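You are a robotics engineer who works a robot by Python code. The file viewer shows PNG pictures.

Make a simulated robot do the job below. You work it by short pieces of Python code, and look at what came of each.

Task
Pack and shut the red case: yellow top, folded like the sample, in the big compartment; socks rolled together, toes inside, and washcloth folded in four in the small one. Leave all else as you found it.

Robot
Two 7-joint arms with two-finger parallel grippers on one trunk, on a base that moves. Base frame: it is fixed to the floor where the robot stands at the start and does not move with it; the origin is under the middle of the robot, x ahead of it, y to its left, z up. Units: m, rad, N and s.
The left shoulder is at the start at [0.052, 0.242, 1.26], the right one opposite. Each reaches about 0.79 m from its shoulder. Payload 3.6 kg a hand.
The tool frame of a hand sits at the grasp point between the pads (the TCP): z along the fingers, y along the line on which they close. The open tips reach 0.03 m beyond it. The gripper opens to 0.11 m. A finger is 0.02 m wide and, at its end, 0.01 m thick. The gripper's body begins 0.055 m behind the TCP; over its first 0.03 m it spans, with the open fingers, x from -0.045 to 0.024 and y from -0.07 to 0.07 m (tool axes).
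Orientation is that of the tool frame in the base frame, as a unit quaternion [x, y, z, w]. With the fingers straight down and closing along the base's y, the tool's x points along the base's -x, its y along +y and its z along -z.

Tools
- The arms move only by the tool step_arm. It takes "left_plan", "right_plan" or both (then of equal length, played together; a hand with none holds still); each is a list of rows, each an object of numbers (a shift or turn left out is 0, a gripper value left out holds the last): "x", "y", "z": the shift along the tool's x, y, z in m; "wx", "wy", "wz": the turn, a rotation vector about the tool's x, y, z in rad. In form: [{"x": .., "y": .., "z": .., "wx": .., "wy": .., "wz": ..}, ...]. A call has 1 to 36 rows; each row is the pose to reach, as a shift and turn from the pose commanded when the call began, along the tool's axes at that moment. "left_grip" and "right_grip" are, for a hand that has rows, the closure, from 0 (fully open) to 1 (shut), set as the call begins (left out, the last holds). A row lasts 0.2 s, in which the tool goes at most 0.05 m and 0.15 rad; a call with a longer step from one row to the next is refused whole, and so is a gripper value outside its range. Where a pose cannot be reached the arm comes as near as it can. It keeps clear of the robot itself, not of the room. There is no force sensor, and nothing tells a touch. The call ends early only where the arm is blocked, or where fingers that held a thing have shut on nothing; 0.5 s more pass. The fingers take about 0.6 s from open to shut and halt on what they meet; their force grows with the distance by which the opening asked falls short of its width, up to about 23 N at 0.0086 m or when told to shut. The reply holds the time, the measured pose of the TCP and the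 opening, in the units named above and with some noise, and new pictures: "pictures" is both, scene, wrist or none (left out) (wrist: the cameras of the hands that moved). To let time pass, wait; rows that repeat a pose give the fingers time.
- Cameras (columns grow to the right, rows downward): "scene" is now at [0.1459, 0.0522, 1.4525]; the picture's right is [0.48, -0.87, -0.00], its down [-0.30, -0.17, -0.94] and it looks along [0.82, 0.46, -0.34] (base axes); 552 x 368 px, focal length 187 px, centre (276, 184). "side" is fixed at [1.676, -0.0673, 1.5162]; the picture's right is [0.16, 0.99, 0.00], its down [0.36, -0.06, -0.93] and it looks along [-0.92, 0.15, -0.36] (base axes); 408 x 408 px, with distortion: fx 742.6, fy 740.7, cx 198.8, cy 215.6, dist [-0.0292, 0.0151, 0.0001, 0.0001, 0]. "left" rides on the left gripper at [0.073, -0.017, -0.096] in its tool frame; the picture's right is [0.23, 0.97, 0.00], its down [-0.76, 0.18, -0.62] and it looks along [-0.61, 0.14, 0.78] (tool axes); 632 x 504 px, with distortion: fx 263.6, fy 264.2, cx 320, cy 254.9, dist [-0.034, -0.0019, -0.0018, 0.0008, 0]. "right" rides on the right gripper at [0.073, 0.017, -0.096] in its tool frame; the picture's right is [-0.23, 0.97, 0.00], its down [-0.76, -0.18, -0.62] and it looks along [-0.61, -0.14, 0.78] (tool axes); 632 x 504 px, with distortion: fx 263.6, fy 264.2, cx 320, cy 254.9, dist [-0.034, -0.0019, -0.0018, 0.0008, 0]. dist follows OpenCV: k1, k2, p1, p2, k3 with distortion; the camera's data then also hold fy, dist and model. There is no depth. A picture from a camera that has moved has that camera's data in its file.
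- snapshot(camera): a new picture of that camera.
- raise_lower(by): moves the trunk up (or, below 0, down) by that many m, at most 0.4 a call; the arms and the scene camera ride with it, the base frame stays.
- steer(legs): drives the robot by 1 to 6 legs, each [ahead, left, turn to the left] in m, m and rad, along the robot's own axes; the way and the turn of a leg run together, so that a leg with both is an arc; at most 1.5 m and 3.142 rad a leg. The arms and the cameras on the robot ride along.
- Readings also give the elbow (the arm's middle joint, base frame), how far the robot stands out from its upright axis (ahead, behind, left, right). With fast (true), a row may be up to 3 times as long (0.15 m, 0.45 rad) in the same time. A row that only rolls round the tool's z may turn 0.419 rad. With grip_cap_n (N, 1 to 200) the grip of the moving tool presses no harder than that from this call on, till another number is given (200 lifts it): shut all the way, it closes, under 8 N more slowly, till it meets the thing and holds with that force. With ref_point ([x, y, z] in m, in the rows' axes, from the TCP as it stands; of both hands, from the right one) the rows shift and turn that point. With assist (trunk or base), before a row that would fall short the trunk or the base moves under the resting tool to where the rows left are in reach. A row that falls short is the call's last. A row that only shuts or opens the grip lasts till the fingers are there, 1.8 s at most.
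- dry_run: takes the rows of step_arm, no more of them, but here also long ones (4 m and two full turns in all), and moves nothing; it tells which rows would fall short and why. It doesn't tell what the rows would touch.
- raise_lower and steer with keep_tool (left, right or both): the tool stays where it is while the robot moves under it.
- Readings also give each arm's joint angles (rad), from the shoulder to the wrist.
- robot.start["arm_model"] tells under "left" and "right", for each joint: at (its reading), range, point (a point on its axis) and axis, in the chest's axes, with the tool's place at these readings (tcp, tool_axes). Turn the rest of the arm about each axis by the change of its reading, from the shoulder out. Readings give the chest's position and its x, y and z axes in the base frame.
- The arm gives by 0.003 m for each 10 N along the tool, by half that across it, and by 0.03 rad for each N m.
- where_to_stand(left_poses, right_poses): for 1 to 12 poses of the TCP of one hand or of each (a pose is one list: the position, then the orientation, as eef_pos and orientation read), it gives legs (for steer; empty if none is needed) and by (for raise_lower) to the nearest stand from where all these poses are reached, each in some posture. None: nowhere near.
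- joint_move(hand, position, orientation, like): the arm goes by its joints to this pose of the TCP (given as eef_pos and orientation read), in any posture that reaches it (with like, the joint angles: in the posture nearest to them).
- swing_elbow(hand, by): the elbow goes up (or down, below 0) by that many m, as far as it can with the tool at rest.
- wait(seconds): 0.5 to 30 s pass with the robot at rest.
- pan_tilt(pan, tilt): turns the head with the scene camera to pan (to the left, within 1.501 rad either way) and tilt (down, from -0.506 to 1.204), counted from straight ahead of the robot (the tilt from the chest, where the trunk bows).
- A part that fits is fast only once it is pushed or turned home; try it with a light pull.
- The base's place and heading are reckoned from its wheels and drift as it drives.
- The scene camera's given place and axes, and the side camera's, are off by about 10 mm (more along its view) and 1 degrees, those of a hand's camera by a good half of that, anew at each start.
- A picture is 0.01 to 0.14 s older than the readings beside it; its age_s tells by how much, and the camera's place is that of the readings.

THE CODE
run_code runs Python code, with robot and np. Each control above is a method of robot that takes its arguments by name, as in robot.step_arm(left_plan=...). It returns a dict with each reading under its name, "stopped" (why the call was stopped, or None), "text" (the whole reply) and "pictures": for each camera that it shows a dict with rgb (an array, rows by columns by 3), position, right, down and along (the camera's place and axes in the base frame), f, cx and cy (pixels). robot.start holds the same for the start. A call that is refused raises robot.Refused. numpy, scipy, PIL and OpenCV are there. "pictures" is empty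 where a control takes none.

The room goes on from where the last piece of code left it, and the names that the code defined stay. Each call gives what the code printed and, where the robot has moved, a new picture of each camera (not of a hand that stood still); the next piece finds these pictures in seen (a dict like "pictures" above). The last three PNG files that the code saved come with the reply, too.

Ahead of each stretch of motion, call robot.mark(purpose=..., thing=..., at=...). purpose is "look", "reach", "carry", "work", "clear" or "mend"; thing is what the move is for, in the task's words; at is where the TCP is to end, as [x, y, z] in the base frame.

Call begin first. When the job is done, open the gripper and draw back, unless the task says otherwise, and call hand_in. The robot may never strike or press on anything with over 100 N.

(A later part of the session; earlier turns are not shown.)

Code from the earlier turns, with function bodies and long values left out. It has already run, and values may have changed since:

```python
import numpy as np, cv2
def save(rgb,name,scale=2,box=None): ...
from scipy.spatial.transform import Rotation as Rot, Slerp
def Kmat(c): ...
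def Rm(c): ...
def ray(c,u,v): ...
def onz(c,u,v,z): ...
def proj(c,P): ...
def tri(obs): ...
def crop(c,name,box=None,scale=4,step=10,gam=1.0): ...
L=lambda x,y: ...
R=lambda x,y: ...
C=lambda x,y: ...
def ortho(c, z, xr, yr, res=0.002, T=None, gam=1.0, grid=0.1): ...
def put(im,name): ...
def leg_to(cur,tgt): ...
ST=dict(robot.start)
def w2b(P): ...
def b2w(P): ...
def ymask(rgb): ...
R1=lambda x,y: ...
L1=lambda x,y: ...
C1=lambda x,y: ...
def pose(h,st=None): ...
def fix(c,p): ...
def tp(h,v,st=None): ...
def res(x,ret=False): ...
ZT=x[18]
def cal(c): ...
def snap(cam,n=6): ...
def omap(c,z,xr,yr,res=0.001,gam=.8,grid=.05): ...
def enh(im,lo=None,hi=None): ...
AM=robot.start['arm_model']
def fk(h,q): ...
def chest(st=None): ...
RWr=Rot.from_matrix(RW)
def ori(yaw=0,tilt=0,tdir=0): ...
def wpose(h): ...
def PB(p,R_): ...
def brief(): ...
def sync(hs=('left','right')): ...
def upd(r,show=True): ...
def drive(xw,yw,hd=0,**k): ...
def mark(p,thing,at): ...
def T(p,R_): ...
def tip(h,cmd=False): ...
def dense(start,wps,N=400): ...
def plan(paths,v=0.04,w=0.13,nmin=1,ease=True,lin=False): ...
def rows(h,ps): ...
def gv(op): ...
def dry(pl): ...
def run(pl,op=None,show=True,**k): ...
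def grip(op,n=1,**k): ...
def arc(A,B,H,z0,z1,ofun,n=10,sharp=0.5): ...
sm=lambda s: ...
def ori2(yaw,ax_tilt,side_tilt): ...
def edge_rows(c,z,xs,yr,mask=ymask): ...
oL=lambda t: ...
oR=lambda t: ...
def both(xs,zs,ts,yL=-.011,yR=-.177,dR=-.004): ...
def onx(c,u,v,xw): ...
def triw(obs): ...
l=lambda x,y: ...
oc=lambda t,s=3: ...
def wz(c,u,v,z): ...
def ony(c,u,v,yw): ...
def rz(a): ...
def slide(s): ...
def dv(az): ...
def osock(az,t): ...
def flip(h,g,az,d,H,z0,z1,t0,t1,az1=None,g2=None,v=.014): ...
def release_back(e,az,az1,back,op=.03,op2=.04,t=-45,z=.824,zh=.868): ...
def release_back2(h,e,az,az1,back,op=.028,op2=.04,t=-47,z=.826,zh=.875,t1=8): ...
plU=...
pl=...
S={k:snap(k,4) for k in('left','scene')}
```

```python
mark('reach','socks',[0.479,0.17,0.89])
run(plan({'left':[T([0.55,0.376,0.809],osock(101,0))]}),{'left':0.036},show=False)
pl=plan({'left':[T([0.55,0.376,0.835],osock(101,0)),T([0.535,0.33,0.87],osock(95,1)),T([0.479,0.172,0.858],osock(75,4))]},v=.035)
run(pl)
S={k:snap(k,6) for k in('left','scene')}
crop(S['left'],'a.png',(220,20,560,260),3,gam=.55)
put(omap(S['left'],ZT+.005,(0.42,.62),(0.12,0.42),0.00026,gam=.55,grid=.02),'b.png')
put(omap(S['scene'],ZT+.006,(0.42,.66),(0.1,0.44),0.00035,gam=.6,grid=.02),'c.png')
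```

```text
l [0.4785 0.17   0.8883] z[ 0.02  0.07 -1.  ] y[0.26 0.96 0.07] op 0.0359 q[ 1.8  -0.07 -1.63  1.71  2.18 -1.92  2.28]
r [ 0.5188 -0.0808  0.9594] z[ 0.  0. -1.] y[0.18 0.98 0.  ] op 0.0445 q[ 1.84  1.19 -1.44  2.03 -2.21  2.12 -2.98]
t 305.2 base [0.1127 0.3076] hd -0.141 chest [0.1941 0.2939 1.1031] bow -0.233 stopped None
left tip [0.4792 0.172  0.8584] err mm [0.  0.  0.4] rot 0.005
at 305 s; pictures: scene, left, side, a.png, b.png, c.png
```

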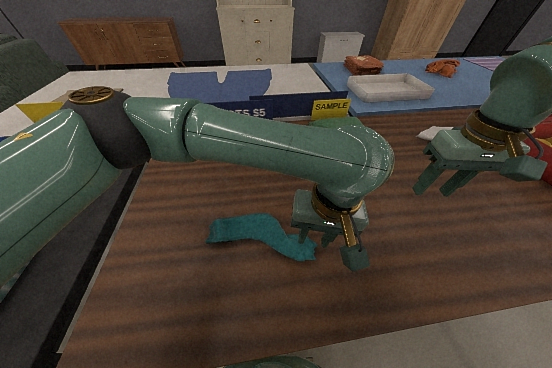

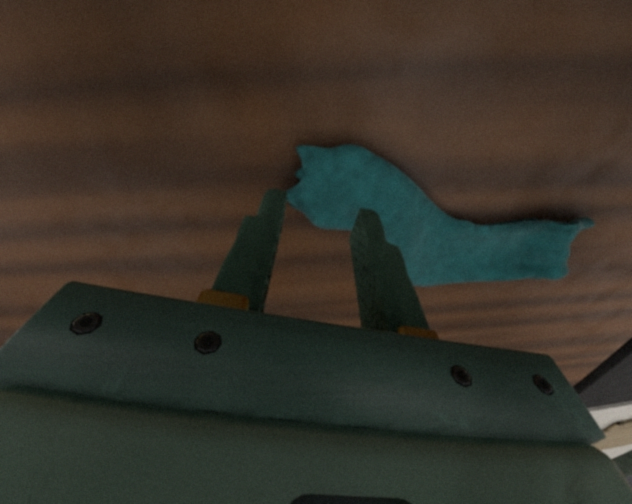

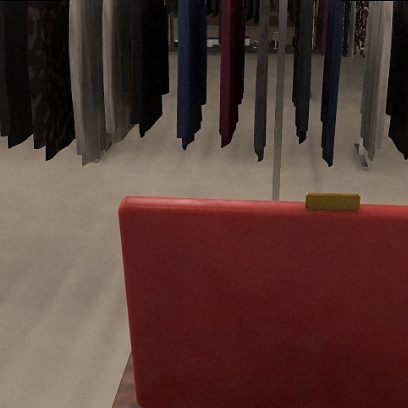

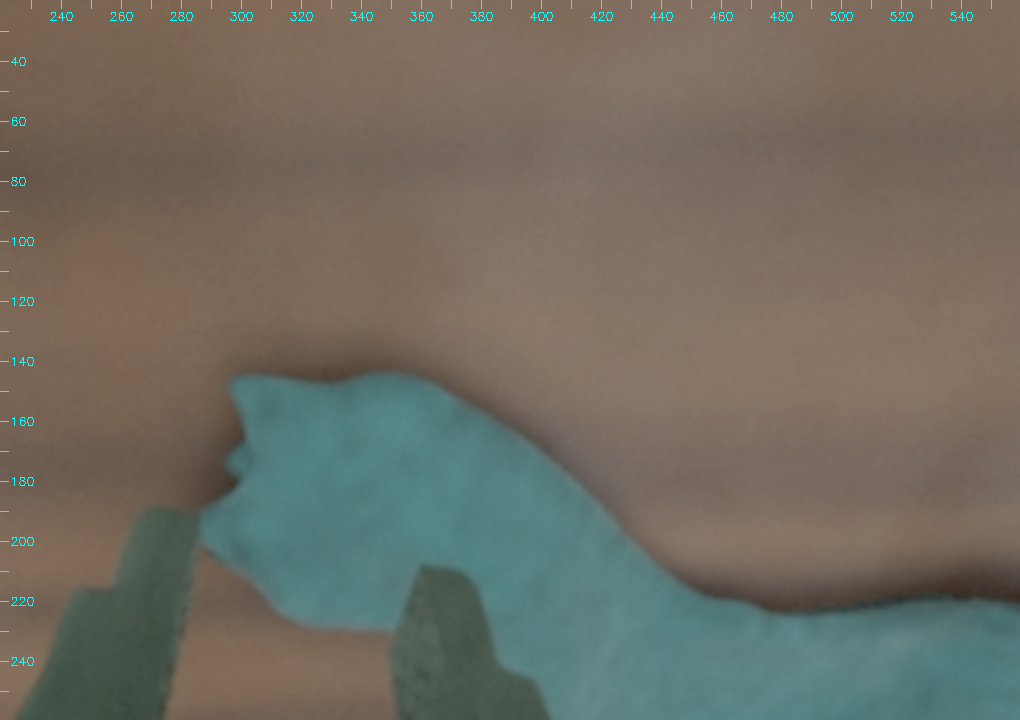

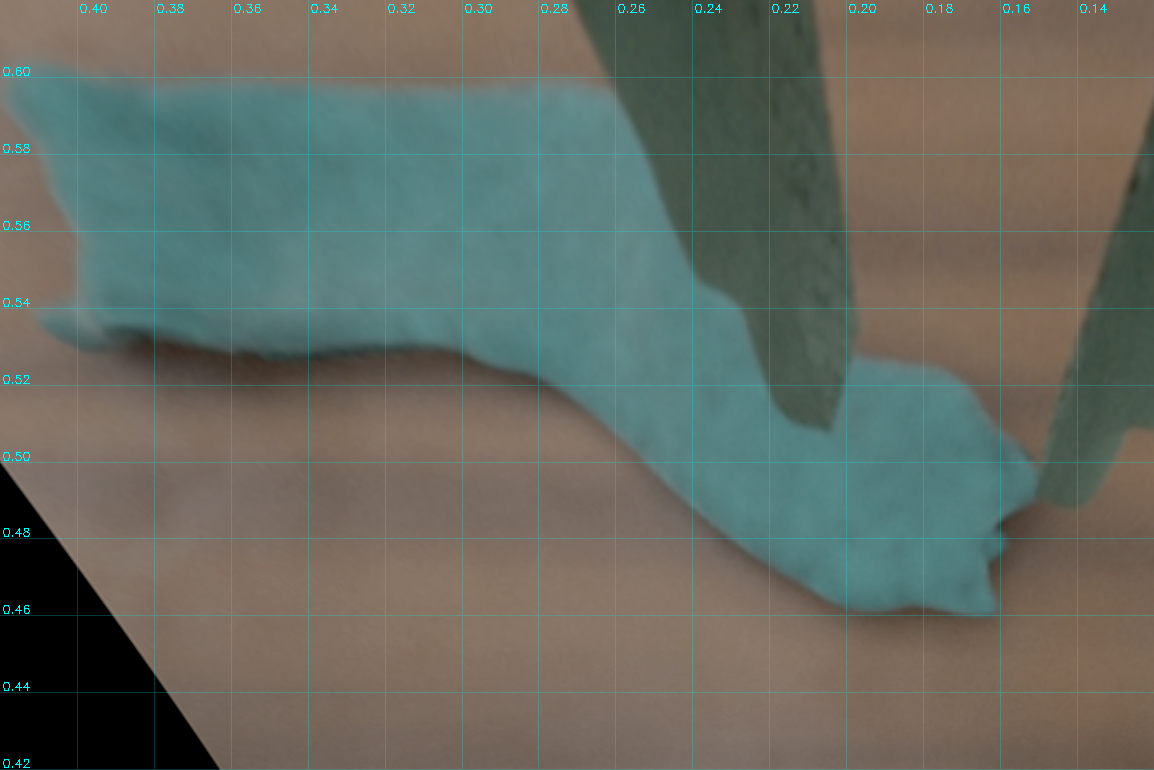

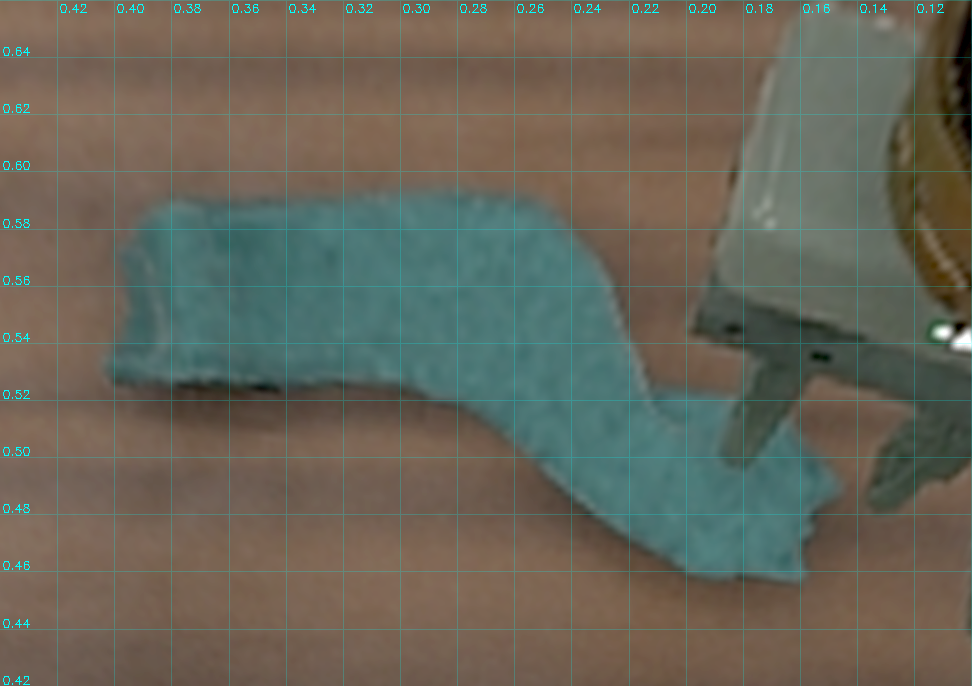

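```python
g=np.array([0.482,0.169])
mark('reach','socks',[*g,0.83])
run(plan({'left':[T([*g,0.825],osock(72,5)),T([*g,0.799],osock(72,5))]},v=.022),{'left':0.032})
grip({'left':0.0})
S={k:snap(k,5) for k in('left','scene')}
crop(S['left'],'a.png',(240,100,500,320),4,gam=.55)
pl=plan({'left':[T([0.470,0.168,0.818],osock(58,5)),T([0.452,0.170,0.822],osock(44,5))]+arc([0.452,0.17],[0.50,0.215],0.015,0.822,0.815,lambda s:osock(44,5-50*s),6,.5)},v=.02)
dry(pl)
```

```text
l [0.4813 0.1657 0.831 ] z[ 0.03  0.08 -1.  ] y[0.31 0.95 0.09] op 0.0319 q[ 1.68 -0.1  -1.7   1.65  2.03 -1.88  2.18]
r [ 0.5185 -0.0806  0.96  ] z[ 0.  0. -1.] y[0.18 0.98 0.  ] op 0.0445 q[ 1.84  1.19 -1.44  2.03 -2.21  2.12 -2.98]
t 306.4 base [0.1127 0.3076] hd -0.141 chest [0.1937 0.2941 1.1033] bow -0.233 stopped None
left tip [0.4823 0.1681 0.8011] err mm [ 0.1 -0.8  2.1] rot 0.008
l [0.4815 0.1656 0.8315] z[ 0.03  0.08 -1.  ] y[0.31 0.95 0.09] op 0.0063 q[ 1.68 -0.1  -1.7   1.65  2.03 -1.88  2.18]
r [ 0.5187 -0.0807  0.9597] z[ 0.  0. -1.] y[0.18 0.98 0.  ] op 0.0445 q[ 1.84  1.19 -1.44  2.03 -2.21  2.12 -2.98]
t 311.5 base [0.1127 0.3076] hd -0.141 chest [0.194  0.294  1.1032] bow -0.233 stopped None
left tip [0.4825 0.1681 0.8016] err mm [ 0.3 -0.9  2.6] rot 0.007
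DRY 12 every row is in reach
at 312 s; pictures: scene, left, side, a.png
```

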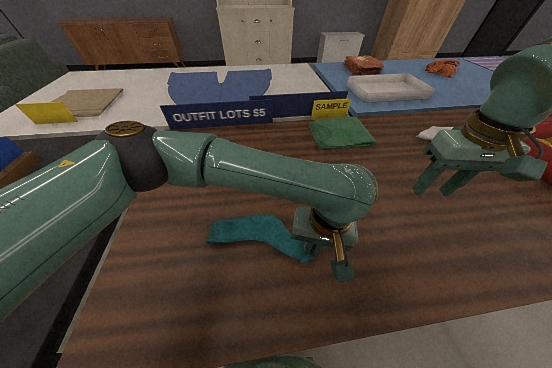

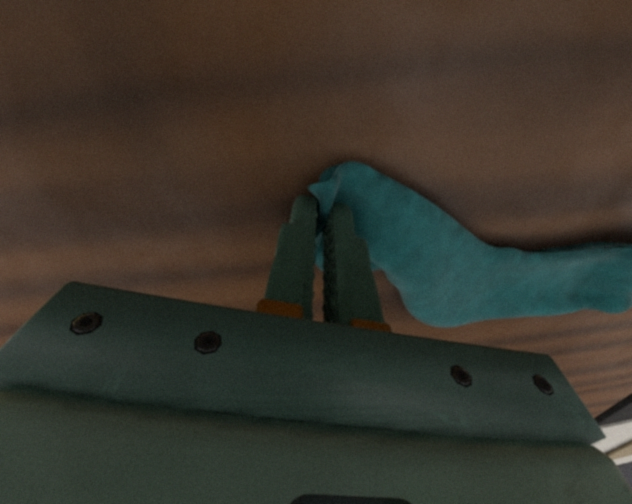

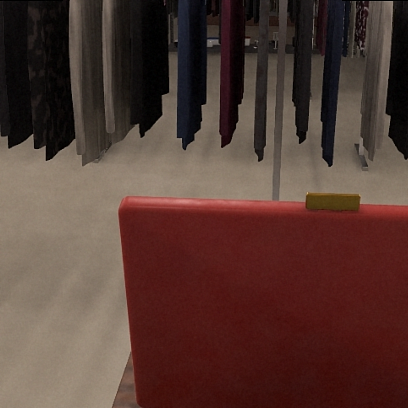

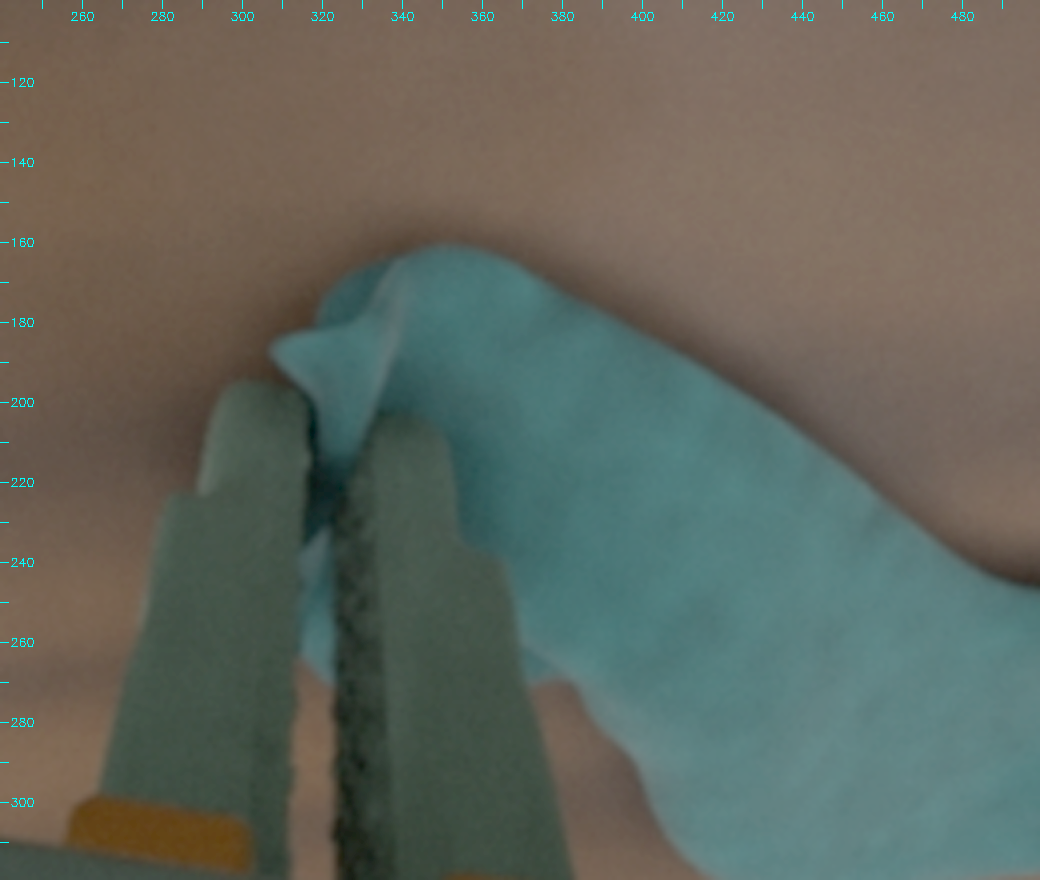

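```python
mark('work','socks',[0.458,0.168,0.855])
run(plan({'left':[T([0.472,0.166,0.82],osock(58,8)),T([0.458,0.168,0.826],osock(44,8))]},v=.015))
S={k:snap(k,5) for k in('left','scene')}
crop(S['left'],'a.png',(240,40,620,320),3,gam=.55)
put(omap(S['left'],ZT+.005,(0.42,.62),(0.12,0.42),0.00026,gam=.55,grid=.02),'b.png')
put(omap(S['scene'],ZT+.006,(0.42,.66),(0.1,0.44),0.00035,gam=.6,grid=.02),'c.png')
```

```text
l [0.4553 0.1653 0.8562] z[ 0.1   0.09 -0.99] y[0.71 0.69 0.14] op 0.0044 q[ 1.71 -0.14 -1.66  1.75  2.08 -2.01  1.89]
r [ 0.5187 -0.0809  0.9597] z[ 0.  0. -1.] y[0.18 0.98 0.  ] op 0.0445 q[ 1.84  1.19 -1.44  2.03 -2.21  2.12 -2.98]
t 313.0 base [0.1127 0.3076] hd -0.141 chest [0.1942 0.2935 1.1025] bow -0.234 stopped None
left tip [0.4584 0.168  0.8265] err mm [0.4 0.2 0.5] rot 0.005
at 313 s; pictures: scene, left, side, a.png, b.png, c.png
```

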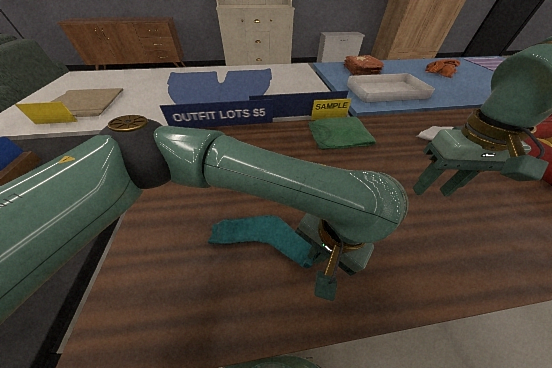

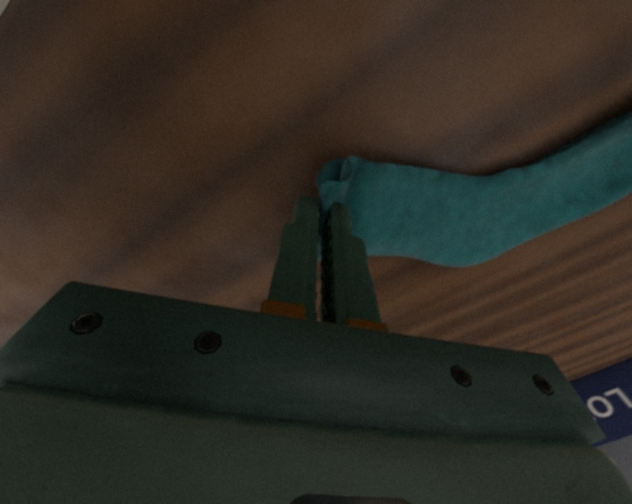

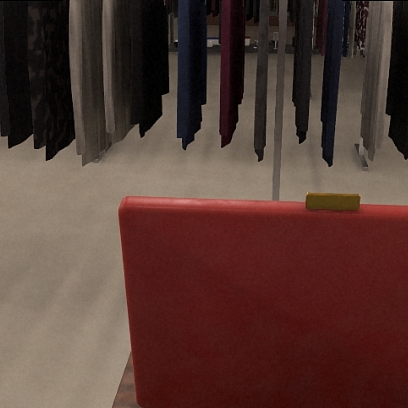

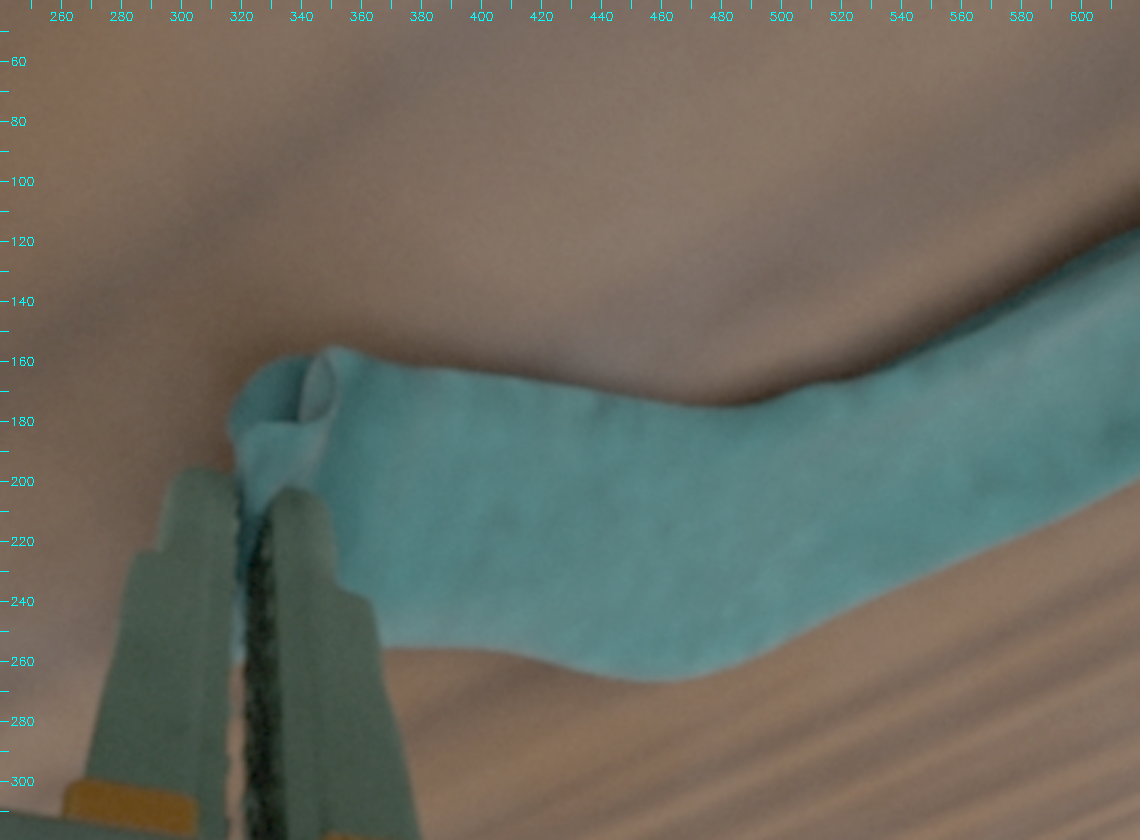

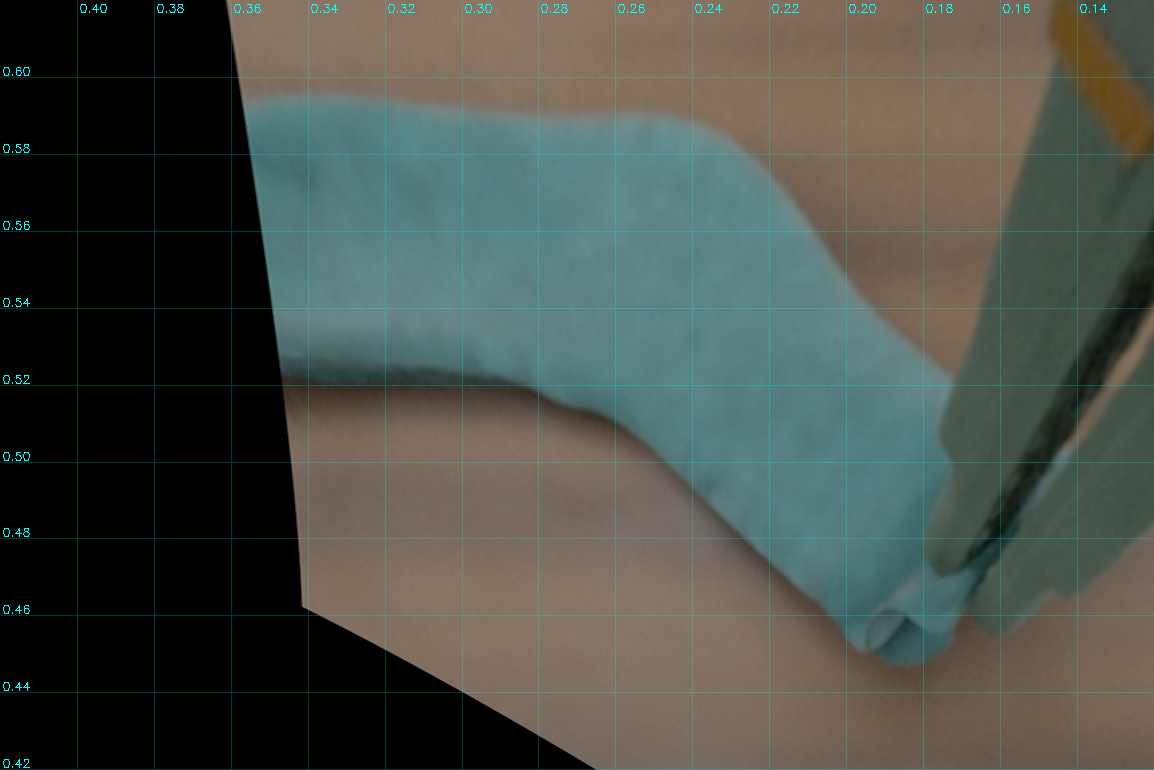

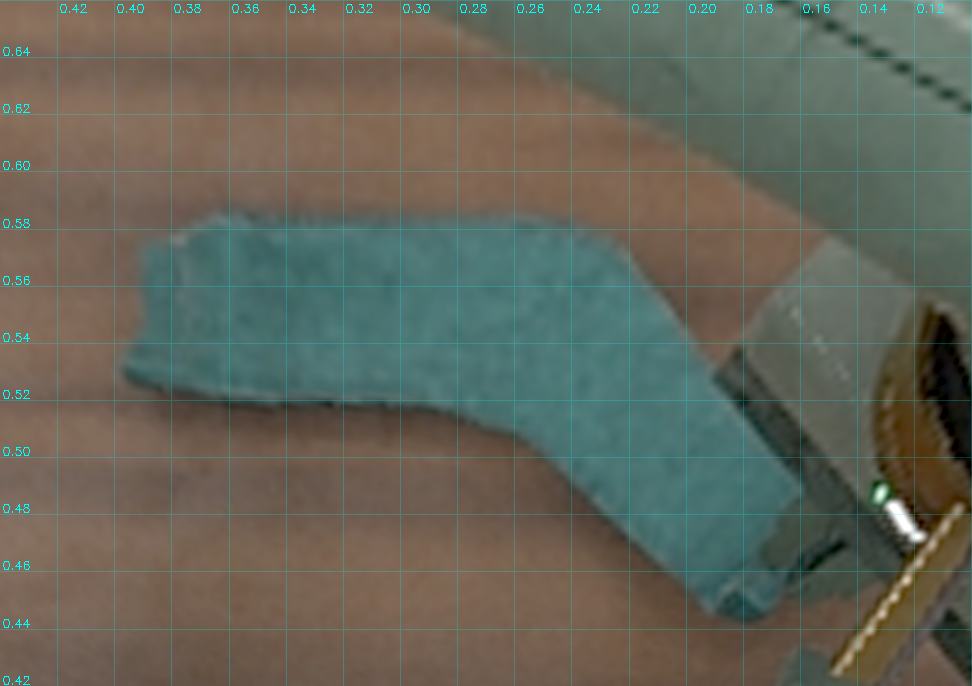

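```python
g=np.array([0.458,0.168]); e=g+0.036*dv(43)
mark('work','socks',[*e,0.84])
pl=plan({'left':[T([*(g+.014*dv(43)),0.830],osock(44,-8)),T([*(g+.027*dv(43)),0.826],osock(44,-30)),T([*e,0.817],osock(44,-47))]},v=.012,w=.12)
run(pl)
S={k:snap(k,5) for k in('left','scene')}
crop(S['left'],'a.png',(240,100,460,300),5,gam=.55)
crop(S['scene'],'b.png',(240,190,350,290),9,gam=.6)
```

```text
l [0.501  0.2075 0.8384] z[-0.52 -0.51 -0.68] y[ 0.49  0.47 -0.73] op 0.0040 q[ 1.12  0.32 -1.12  1.7   2.16 -1.68  1.02]
r [ 0.5187 -0.0809  0.9595] z[ 0.  0. -1.] y[0.18 0.98 0.  ] op 0.0445 q[ 1.84  1.19 -1.44  2.03 -2.21  2.12 -2.98]
t 315.3 base [0.1127 0.3076] hd -0.141 chest [0.1941 0.2935 1.1027] bow -0.234 stopped None
left tip [0.4853 0.1921 0.8179] err mm [ 0.9 -0.3  0.9] rot 0.006
at 316 s; pictures: scene, left, side, a.png, b.png
```

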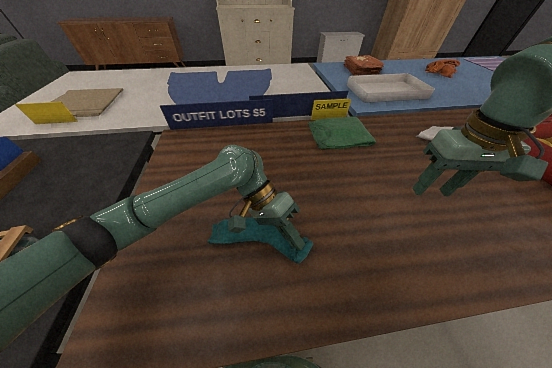

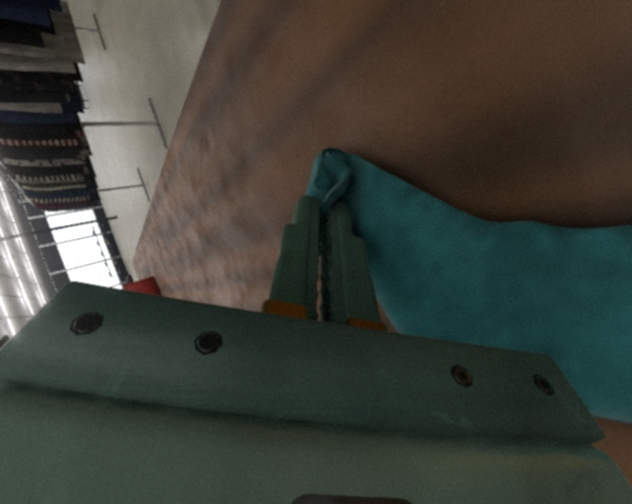

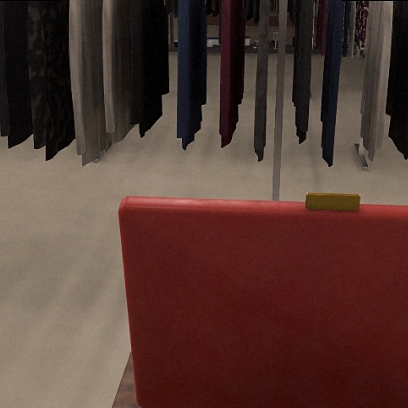

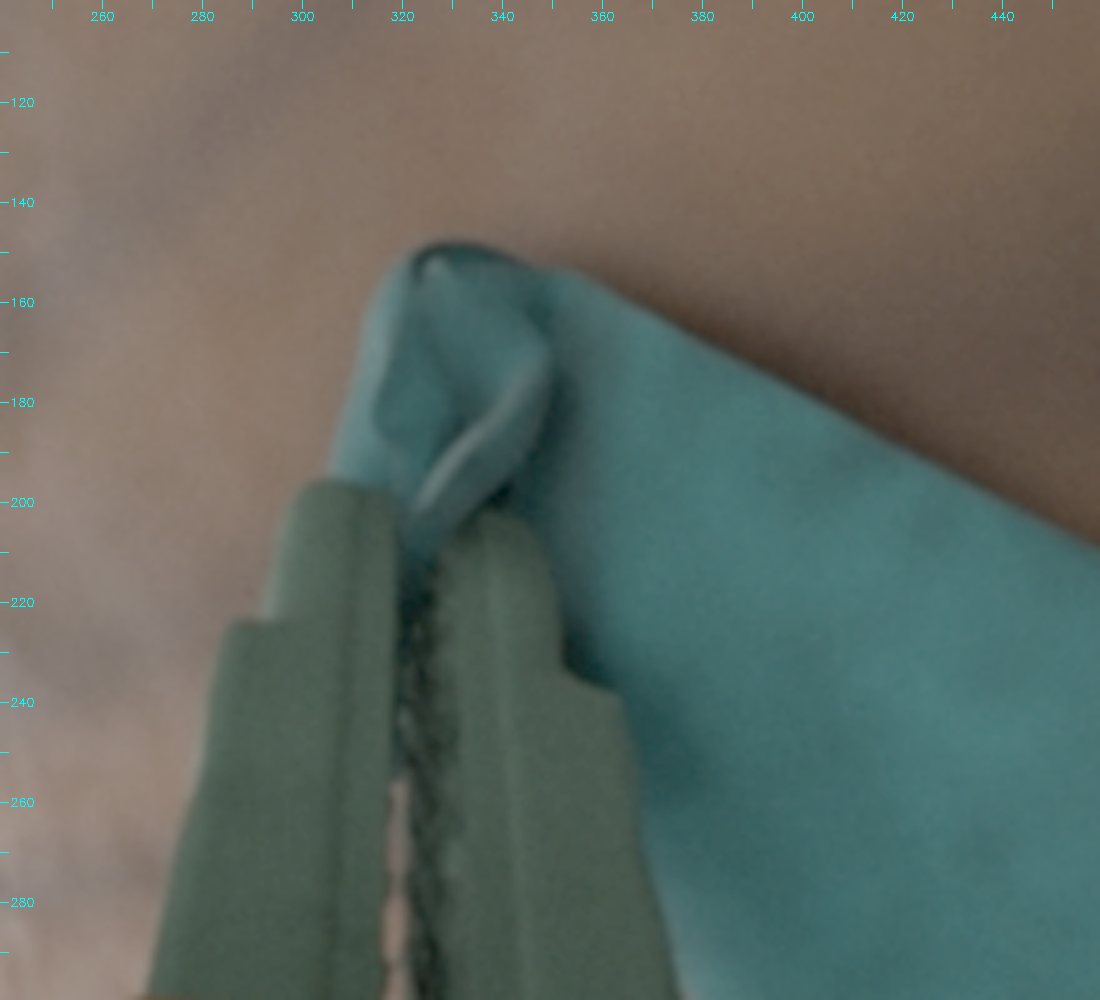

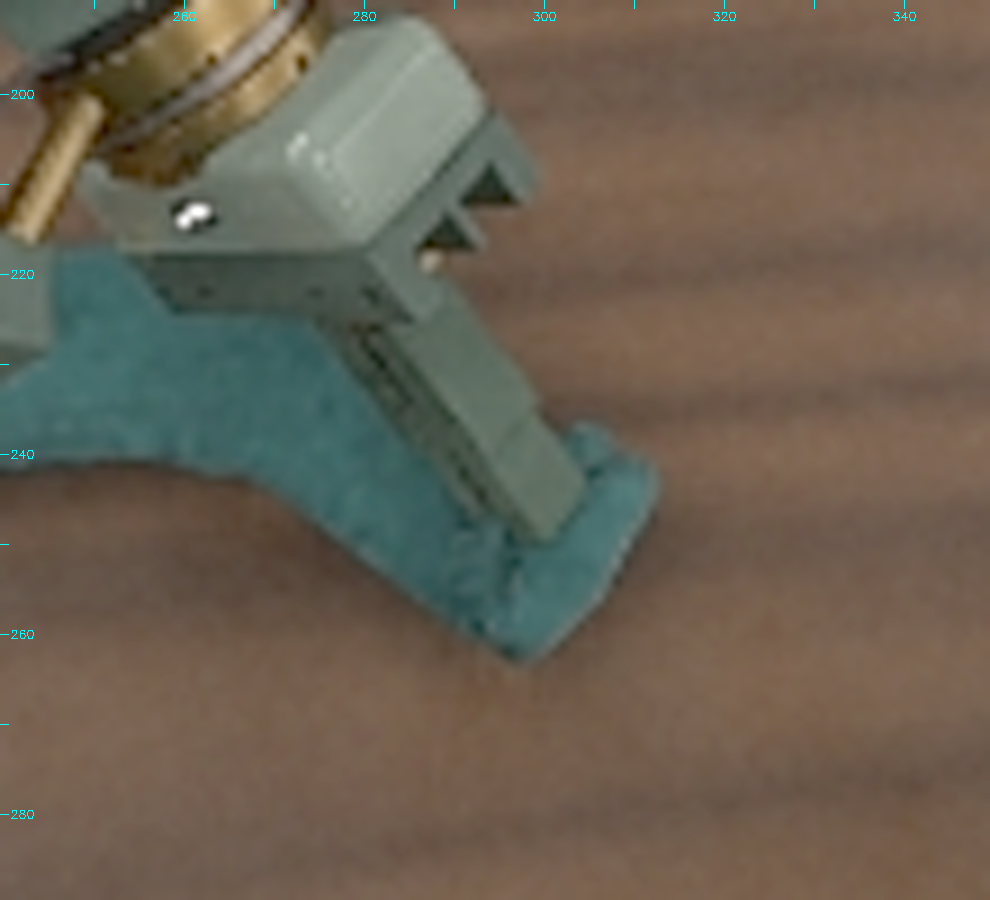

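```python
print(wz(S['scene'],298,263,ZT+.008),wz(S['scene'],312.5,244,ZT+.008),wz(S['scene'],305,255,ZT+.008))
e2=e+0.008*dv(43)
mark('work','socks',[*e2,0.84])
run(plan({'left':[T([*e2,0.816],osock(44,-47))]}),show=False)
def release_back2(h,e,az,az1,back,op=.028,op2=.04,t=-47,z=.826,zh=.875,t1=8,xr=(0.43,.61),yr=(0.13,0.41),zm=.012):
    mark('reach','socks',[*back,zh+.03])
    run(plan({h:[T([*(e+.003*dv(az)),z+.007],osock(az,t))]}),{h:op},show=False)
    pl=plan({h:[T([*(e+.018*dv(az)),z+.018],osock(az,t+3)),T([*(e+.016*dv(az)),zh+.002],osock((az+az1)/2,t/2)),T([*back,zh],osock(az1,t1))]},v=.025)
    run(pl,{h:op2})
    S={k:snap(k,6) for k in(h,'scene')}
    crop(S[h],'a.png',(220,60,520,280),4,gam=.55)
    put(omap(S[h],ZT+zm,xr,yr,0.00024,gam=.55,grid=.02),'b.png')
    put(omap(S['scene'],ZT+zm,xr,yr,0.0003,gam=.6,grid=.02),'c.png')
    return S
S=release_back2('left',e2,44,44,g+0.022*dv(43),z=.816,zh=.862,op2=.03,t1=5)
```

```text
[0.4533 0.1986 0.8071] [0.4907 0.1563 0.8071] [0.4682 0.1795 0.8071]
l [0.4733 0.1812 0.8925] z[ 0.06  0.06 -1.  ] y[0.71 0.69 0.09] op 0.0309 q[ 1.78 -0.04 -1.59  1.8   2.16 -2.    1.84]
r [ 0.5189 -0.0806  0.9595] z[ 0.  0. -1.] y[0.18 0.98 0.  ] op 0.0445 q[ 1.84  1.19 -1.44  2.03 -2.21  2.12 -2.98]
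t 320.0 base [0.1127 0.3076] hd -0.141 chest [0.1945 0.2937 1.1021] bow -0.234 stopped None
left tip [0.4752 0.183  0.8626] err mm [1.1 0.1 0.6] rot 0.004
at 320 s; pictures: scene, left, side, a.png, b.png, c.png
```

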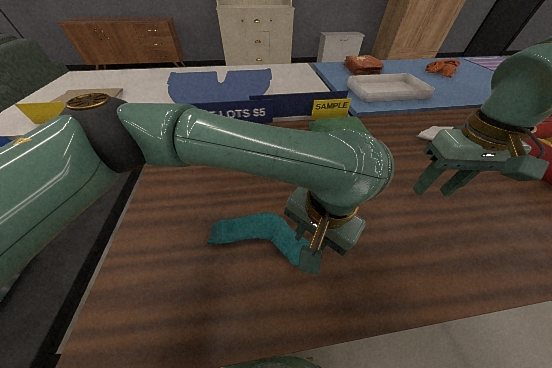

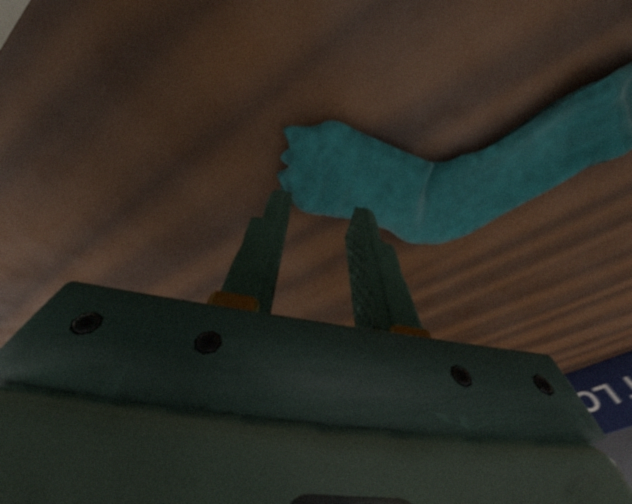

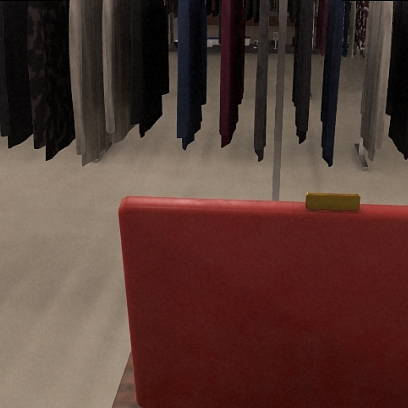

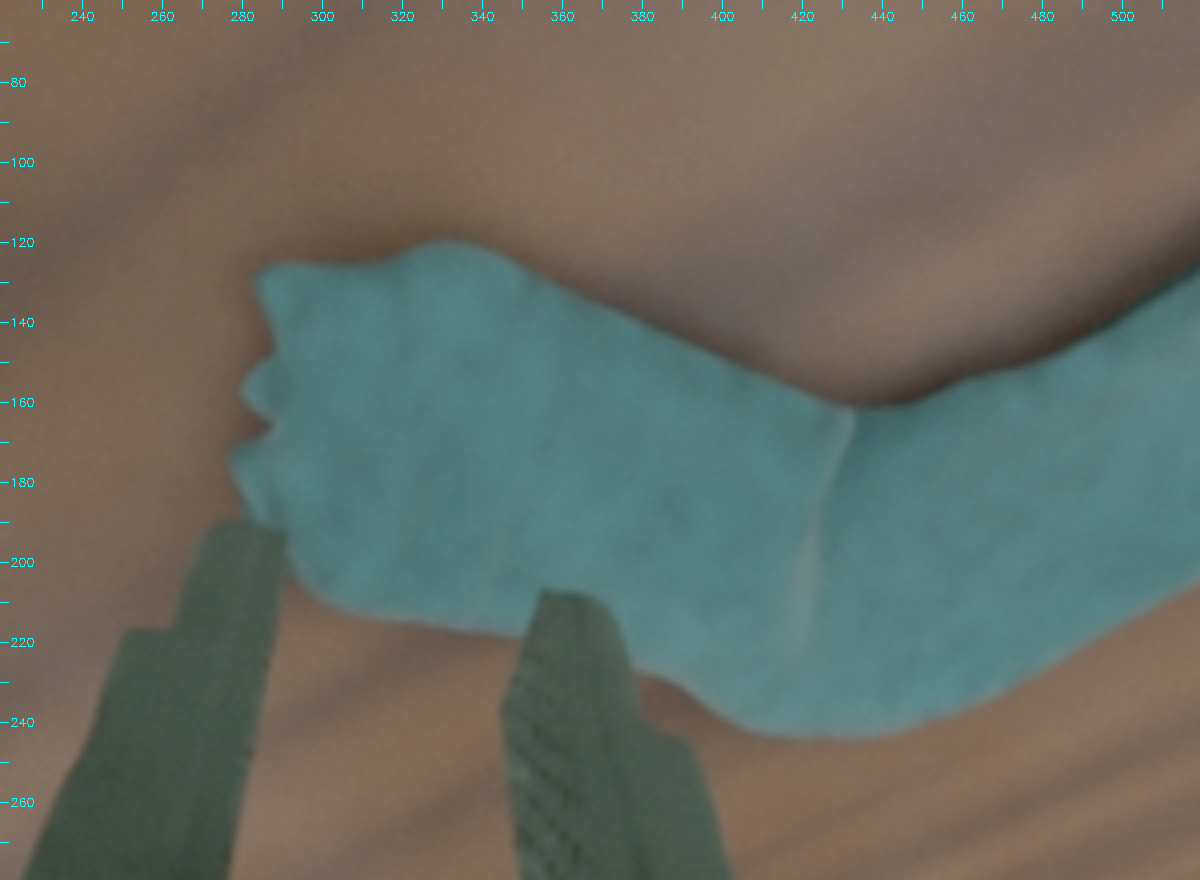

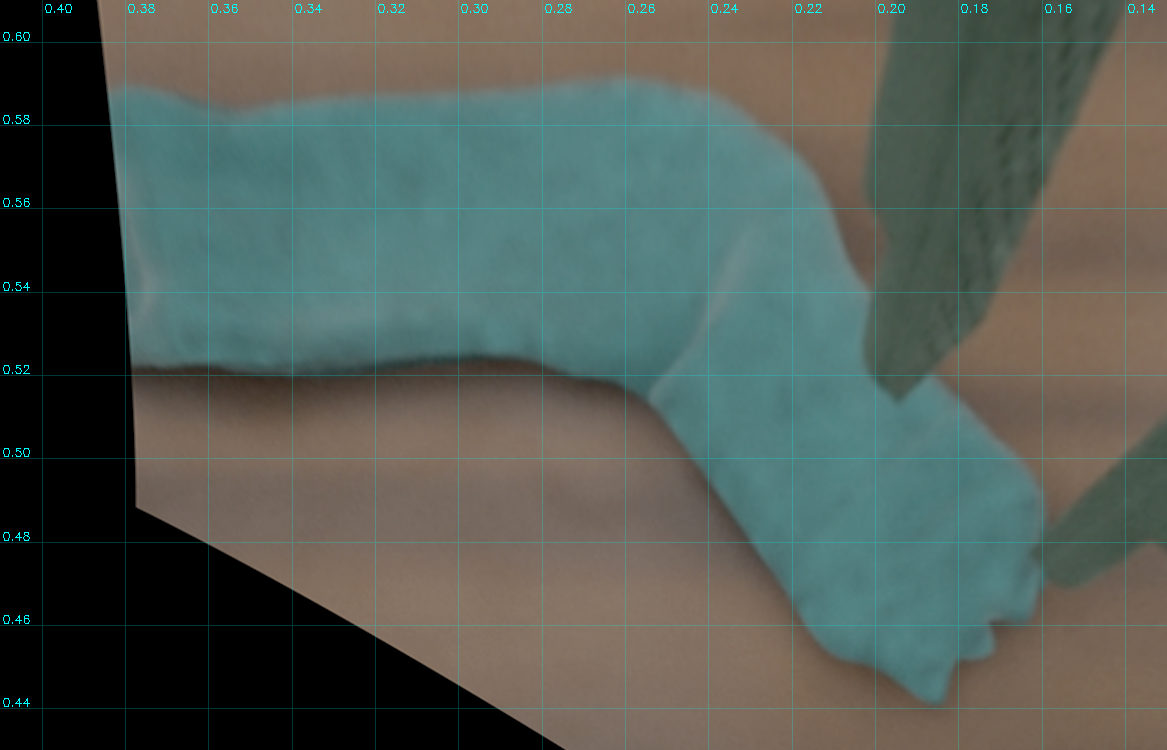

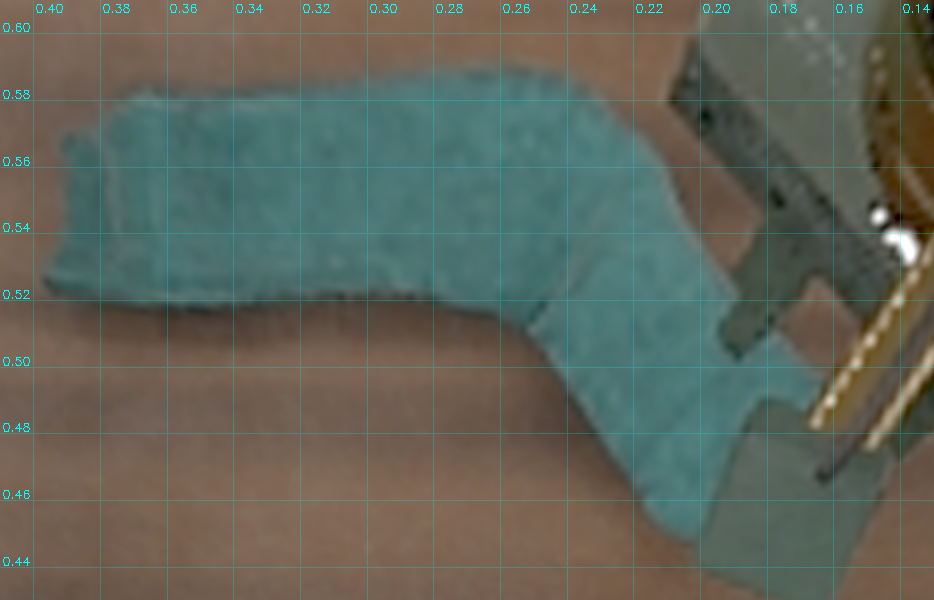

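```python
np.set_printoptions(precision=3,suppress=True)
for h in('left','right'):
    m=robot.start['arm_model'][h]
    print(h)
    for i in range(7): print(i+1,np.round(m['at'][i],2),np.round(m['range'][i],2),np.round(m['point'][i],3),np.round(m['axis'][i],3))
    print('tcp',m['tcp'],m['tool_axes'])
print(ST['chest position'],ST['chest axes'],ST['trunk travel left (down, up)'],ST['stands out'])
```

```text
left
1 1.98 [-1.15  2.97] [0.019 0.174 0.   ] [ 0. -1. -0.]
2 1.02 [-0.4   2.57] [0.019 0.242 0.   ] [-0.396 -0.     0.918]
3 -1.54 [-2.57  2.57] [0.065 0.321 0.02 ] [-0.483 -0.85  -0.209]
4 1.89 [0.03 2.51] [0.193 0.492 0.076] [ 0.419 -0.015 -0.908]
5 2.65 [-2.86  2.86] [0.266 0.44  0.111] [-0.579  0.766 -0.28 ]
6 -2.27 [-2.86  2.86] [0.38  0.29  0.166] [-0.896  0.131  0.424]
7 1.73 [-3.  3.] [0.384 0.29  0.111] [-0.087 -0.003  0.996]
tcp [0.3963, 0.2903, -0.0235] [[-0.9962, -0.0043, -0.0874], [-0.0046, 1.0, 0.0028], [0.0874, 0.0032, -0.9962]]
right
1 2.11 [-1.15  2.97] [ 0.019 -0.174  0.   ] [ 0. -1. -0.]
2 0.52 [-0.4   2.57] [ 0.019 -0.242  0.   ] [ 0.512  0.    -0.859]
3 -1.58 [-2.57  2.57] [ 0.089 -0.288  0.042] [ 0.747 -0.494  0.445]
4 1.84 [0.03 2.51] [ 0.265 -0.371  0.146] [-0.506  0.012  0.862]
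5 -1.82 [-2.86  2.86] [ 0.309 -0.289  0.171] [0.218 0.969 0.115]
6 2.05 [-2.86  2.86] [ 0.352 -0.099  0.194] [-0.48   0.688 -0.544]
7 -2.49 [-3.  3.] [ 0.357 -0.099  0.139] [ 0.085 -0.001 -0.996]
tcp [0.3681, -0.0989, 0.0043] [[-0.9964, -0.0024, -0.0848], [-0.0023, 1.0, -0.0013], [0.0848, -0.0011, -0.9964]]
[0.5667, 1.5137, 1.1021] [[0.8974, -0.3737, -0.2344], [0.3844, 0.9232, 0.0], [0.2164, -0.0901, 0.9721]] [-0.216, 0.547] [0.51, 0.29, 0.3, 0.59]
at 320 s; pictures: none, as the robot has not moved
```

```python
from scipy.optimize import least_squares
def chestW():
    return np.array(ST['chest position']),np.array(ST['chest axes']).T
def fkW(h,q,ch=None):
    cp,ca=chestW() if ch is None else ch
    p,R_,pts=fk(h,q)
    return b2w(cp+ca@p), RWr.inv()*Rot.from_matrix(ca@R_), np.array([b2w(cp+ca@k) for k in pts])
for h in('left','right'):
    p,R_,pts=fkW(h,ST[h+'_joint angles']); print(h,p,wpose(h)[0],(R_.inv()*wpose(h)[1]).magnitude(),'shoulder',pts[1],'elbow',pts[3])
def dirv(az,pitch): return np.r_[np.cos(np.radians(pitch))*dv(az),-np.sin(np.radians(pitch))]
def straight(h,P,az,pitch,q0,ch=None):
    lo=np.array(AM[h]['range'])[:4,0]+.1; hi=np.array(AM[h]['range'])[:4,1]-.1
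    def r(x):
        p,R_,pts=fkW(h,list(x)+[0,0,0],ch); d=R_.apply([0,0,1])
        return np.r_[(p-P)*[1,1,3],(d[2]+np.sin(np.radians(pitch)))*3,0.1*(np.arctan2(d[1],d[0])-np.radians(az))]
    s=least_squares(r,np.clip(q0[:4],lo+.01,hi-.01),bounds=(lo,hi)); return s.x
for P in([0.58,0.2,0.95],[0.6,0.2,0.95],[0.62,0.22,0.95],[0.56,0.25,0.96],[0.64,0.15,0.95]):
    x=straight('right',np.array(P),45,14,ST['right_joint angles'])
    p,R_,pts=fkW('right',list(x)+[-2.8,0,-2.9]); d=R_.apply([0,0,1])
    print(P,x,'p',p,'az %.0f pitch %.0f'%(np.degrees(np.arctan2(d[1],d[0])),-np.degrees(np.arcsin(d[2]))),'elbow',pts[3],'toolx',R_.apply([1,0,0]))
```

```text
left [0.473 0.181 0.893] [0.473 0.181 0.893] 0.0022347715855648947 shoulder [0.246 0.53  1.098] elbow [0.548 0.446 1.087]
right [ 0.518 -0.081  0.96 ] [ 0.519 -0.081  0.96 ] 0.002577643073424875 shoulder [0.18  0.052 1.098] elbow [ 0.283 -0.244  1.107]
[0.58, 0.2, 0.95] [ 1.719  0.931 -1.828  2.144] p [0.584 0.193 0.95 ] az 64 pitch 14 elbow [ 0.354 -0.208  1.072] toolx [ 0.54  -0.463 -0.703]
[0.6, 0.2, 0.95] [ 1.718  0.894 -1.816  2.084] p [0.604 0.194 0.95 ] az 62 pitch 14 elbow [ 0.363 -0.201  1.071] toolx [ 0.542 -0.48  -0.69 ]
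[0.62, 0.22, 0.95] [ 1.722  0.799 -1.808  1.999] p [0.625 0.215 0.95 ] az 63 pitch 14 elbow [ 0.386 -0.183  1.071] toolx [ 0.563 -0.481 -0.672]
[0.56, 0.25, 0.96] [ 1.771  0.805 -1.854  2.145] p [0.567 0.242 0.96 ] az 70 pitch 14 elbow [ 0.386 -0.184  1.081] toolx [ 0.616 -0.398 -0.68 ]
[0.64, 0.15, 0.95] [ 1.705  0.951 -1.787  2.006] p [0.642 0.147 0.95 ] az 54 pitch 14 elbow [ 0.348 -0.211  1.071] toolx [ 0.486 -0.557 -0.673]
at 320 s; pictures: none, as the robot has not moved
```

```python
gc=np.array([0.553,0.364])
def ok(pl):
    r=robot.dry_run(**{h+'_plan':rows(h,ps) for h,ps in pl.items()}); print('DRY',len(list(pl.values())[0]),r['text'][:500])
A=[T([0.50,0.25,0.875],ori(-100)),T([0.545,0.35,0.86],ori(-165)),T([*gc,0.83],ori(-180)),T([*gc,0.7995],ori(-180))]
B=[T([0.56,0.34,0.90],ori(-170,5,-25)),T([0.60,0.33,1.05],ori(-140,18,-25)),T([0.655,0.345,1.19],ori(-115,32,-25)),T([0.624,0.283,1.19],ori(-115,32,-25)),T([0.53,0.325,1.12],ori(-115,20,-25))]
ok(plan({'left':A+B},v=.08,w=.3))
```

```text
DRY 17 every row is in reach
at 320 s; pictures: scene, side
```

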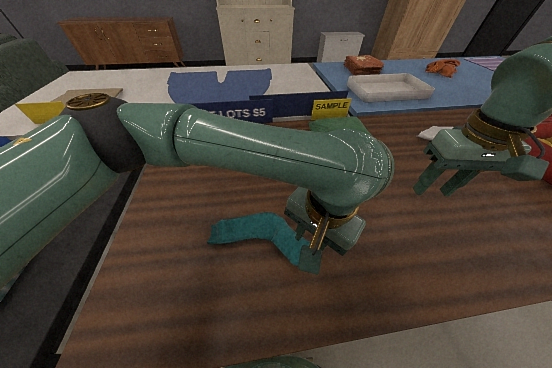

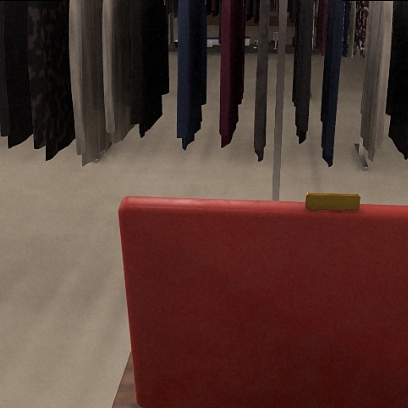

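```python
mark('reach','socks',[*gc,0.83])
run(plan({'left':A},v=.035,w=.145),{'left':0.032})
grip({'left':0.0})
c=snap('left',4); crop(c,'a.png',(200,80,500,300),4,gam=.55)
```

```text
l [0.553 0.364 0.832] z[ 0. -0. -1.] y[ 0. -1.  0.] op 0.0309 q[ 1.17  0.55 -1.11  2.07  2.05 -2.42 -0.76]
r [ 0.518 -0.081  0.96 ] z[ 0.  0. -1.] y[0.18 0.98 0.  ] op 0.0445 q[ 1.84  1.19 -1.44  2.03 -2.21  2.12 -2.98]
t 324.1 base [0.113 0.308] hd -0.141 chest [0.193 0.294 1.103] bow -0.233 stopped None
left tip [0.554 0.364 0.802] err mm [0.5 0.3 2.6] rot 0.006
l [0.553 0.364 0.832] z[ 0.01 -0.   -1.  ] y[-0. -1.  0.] op 0.0073 q[ 1.17  0.55 -1.11  2.08  2.04 -2.42 -0.76]
r [ 0.518 -0.081  0.96 ] z[ 0.  0. -1.] y[0.18 0.98 0.  ] op 0.0445 q[ 1.84  1.19 -1.44  2.03 -2.21  2.12 -2.98]
t 329.2 base [0.113 0.308] hd -0.141 chest [0.194 0.294 1.103] bow -0.233 stopped None
left tip [0.554 0.364 0.802] err mm [ 0.3 -0.1  2.6] rot 0.010
at 329 s; pictures: scene, left, side, a.png
```

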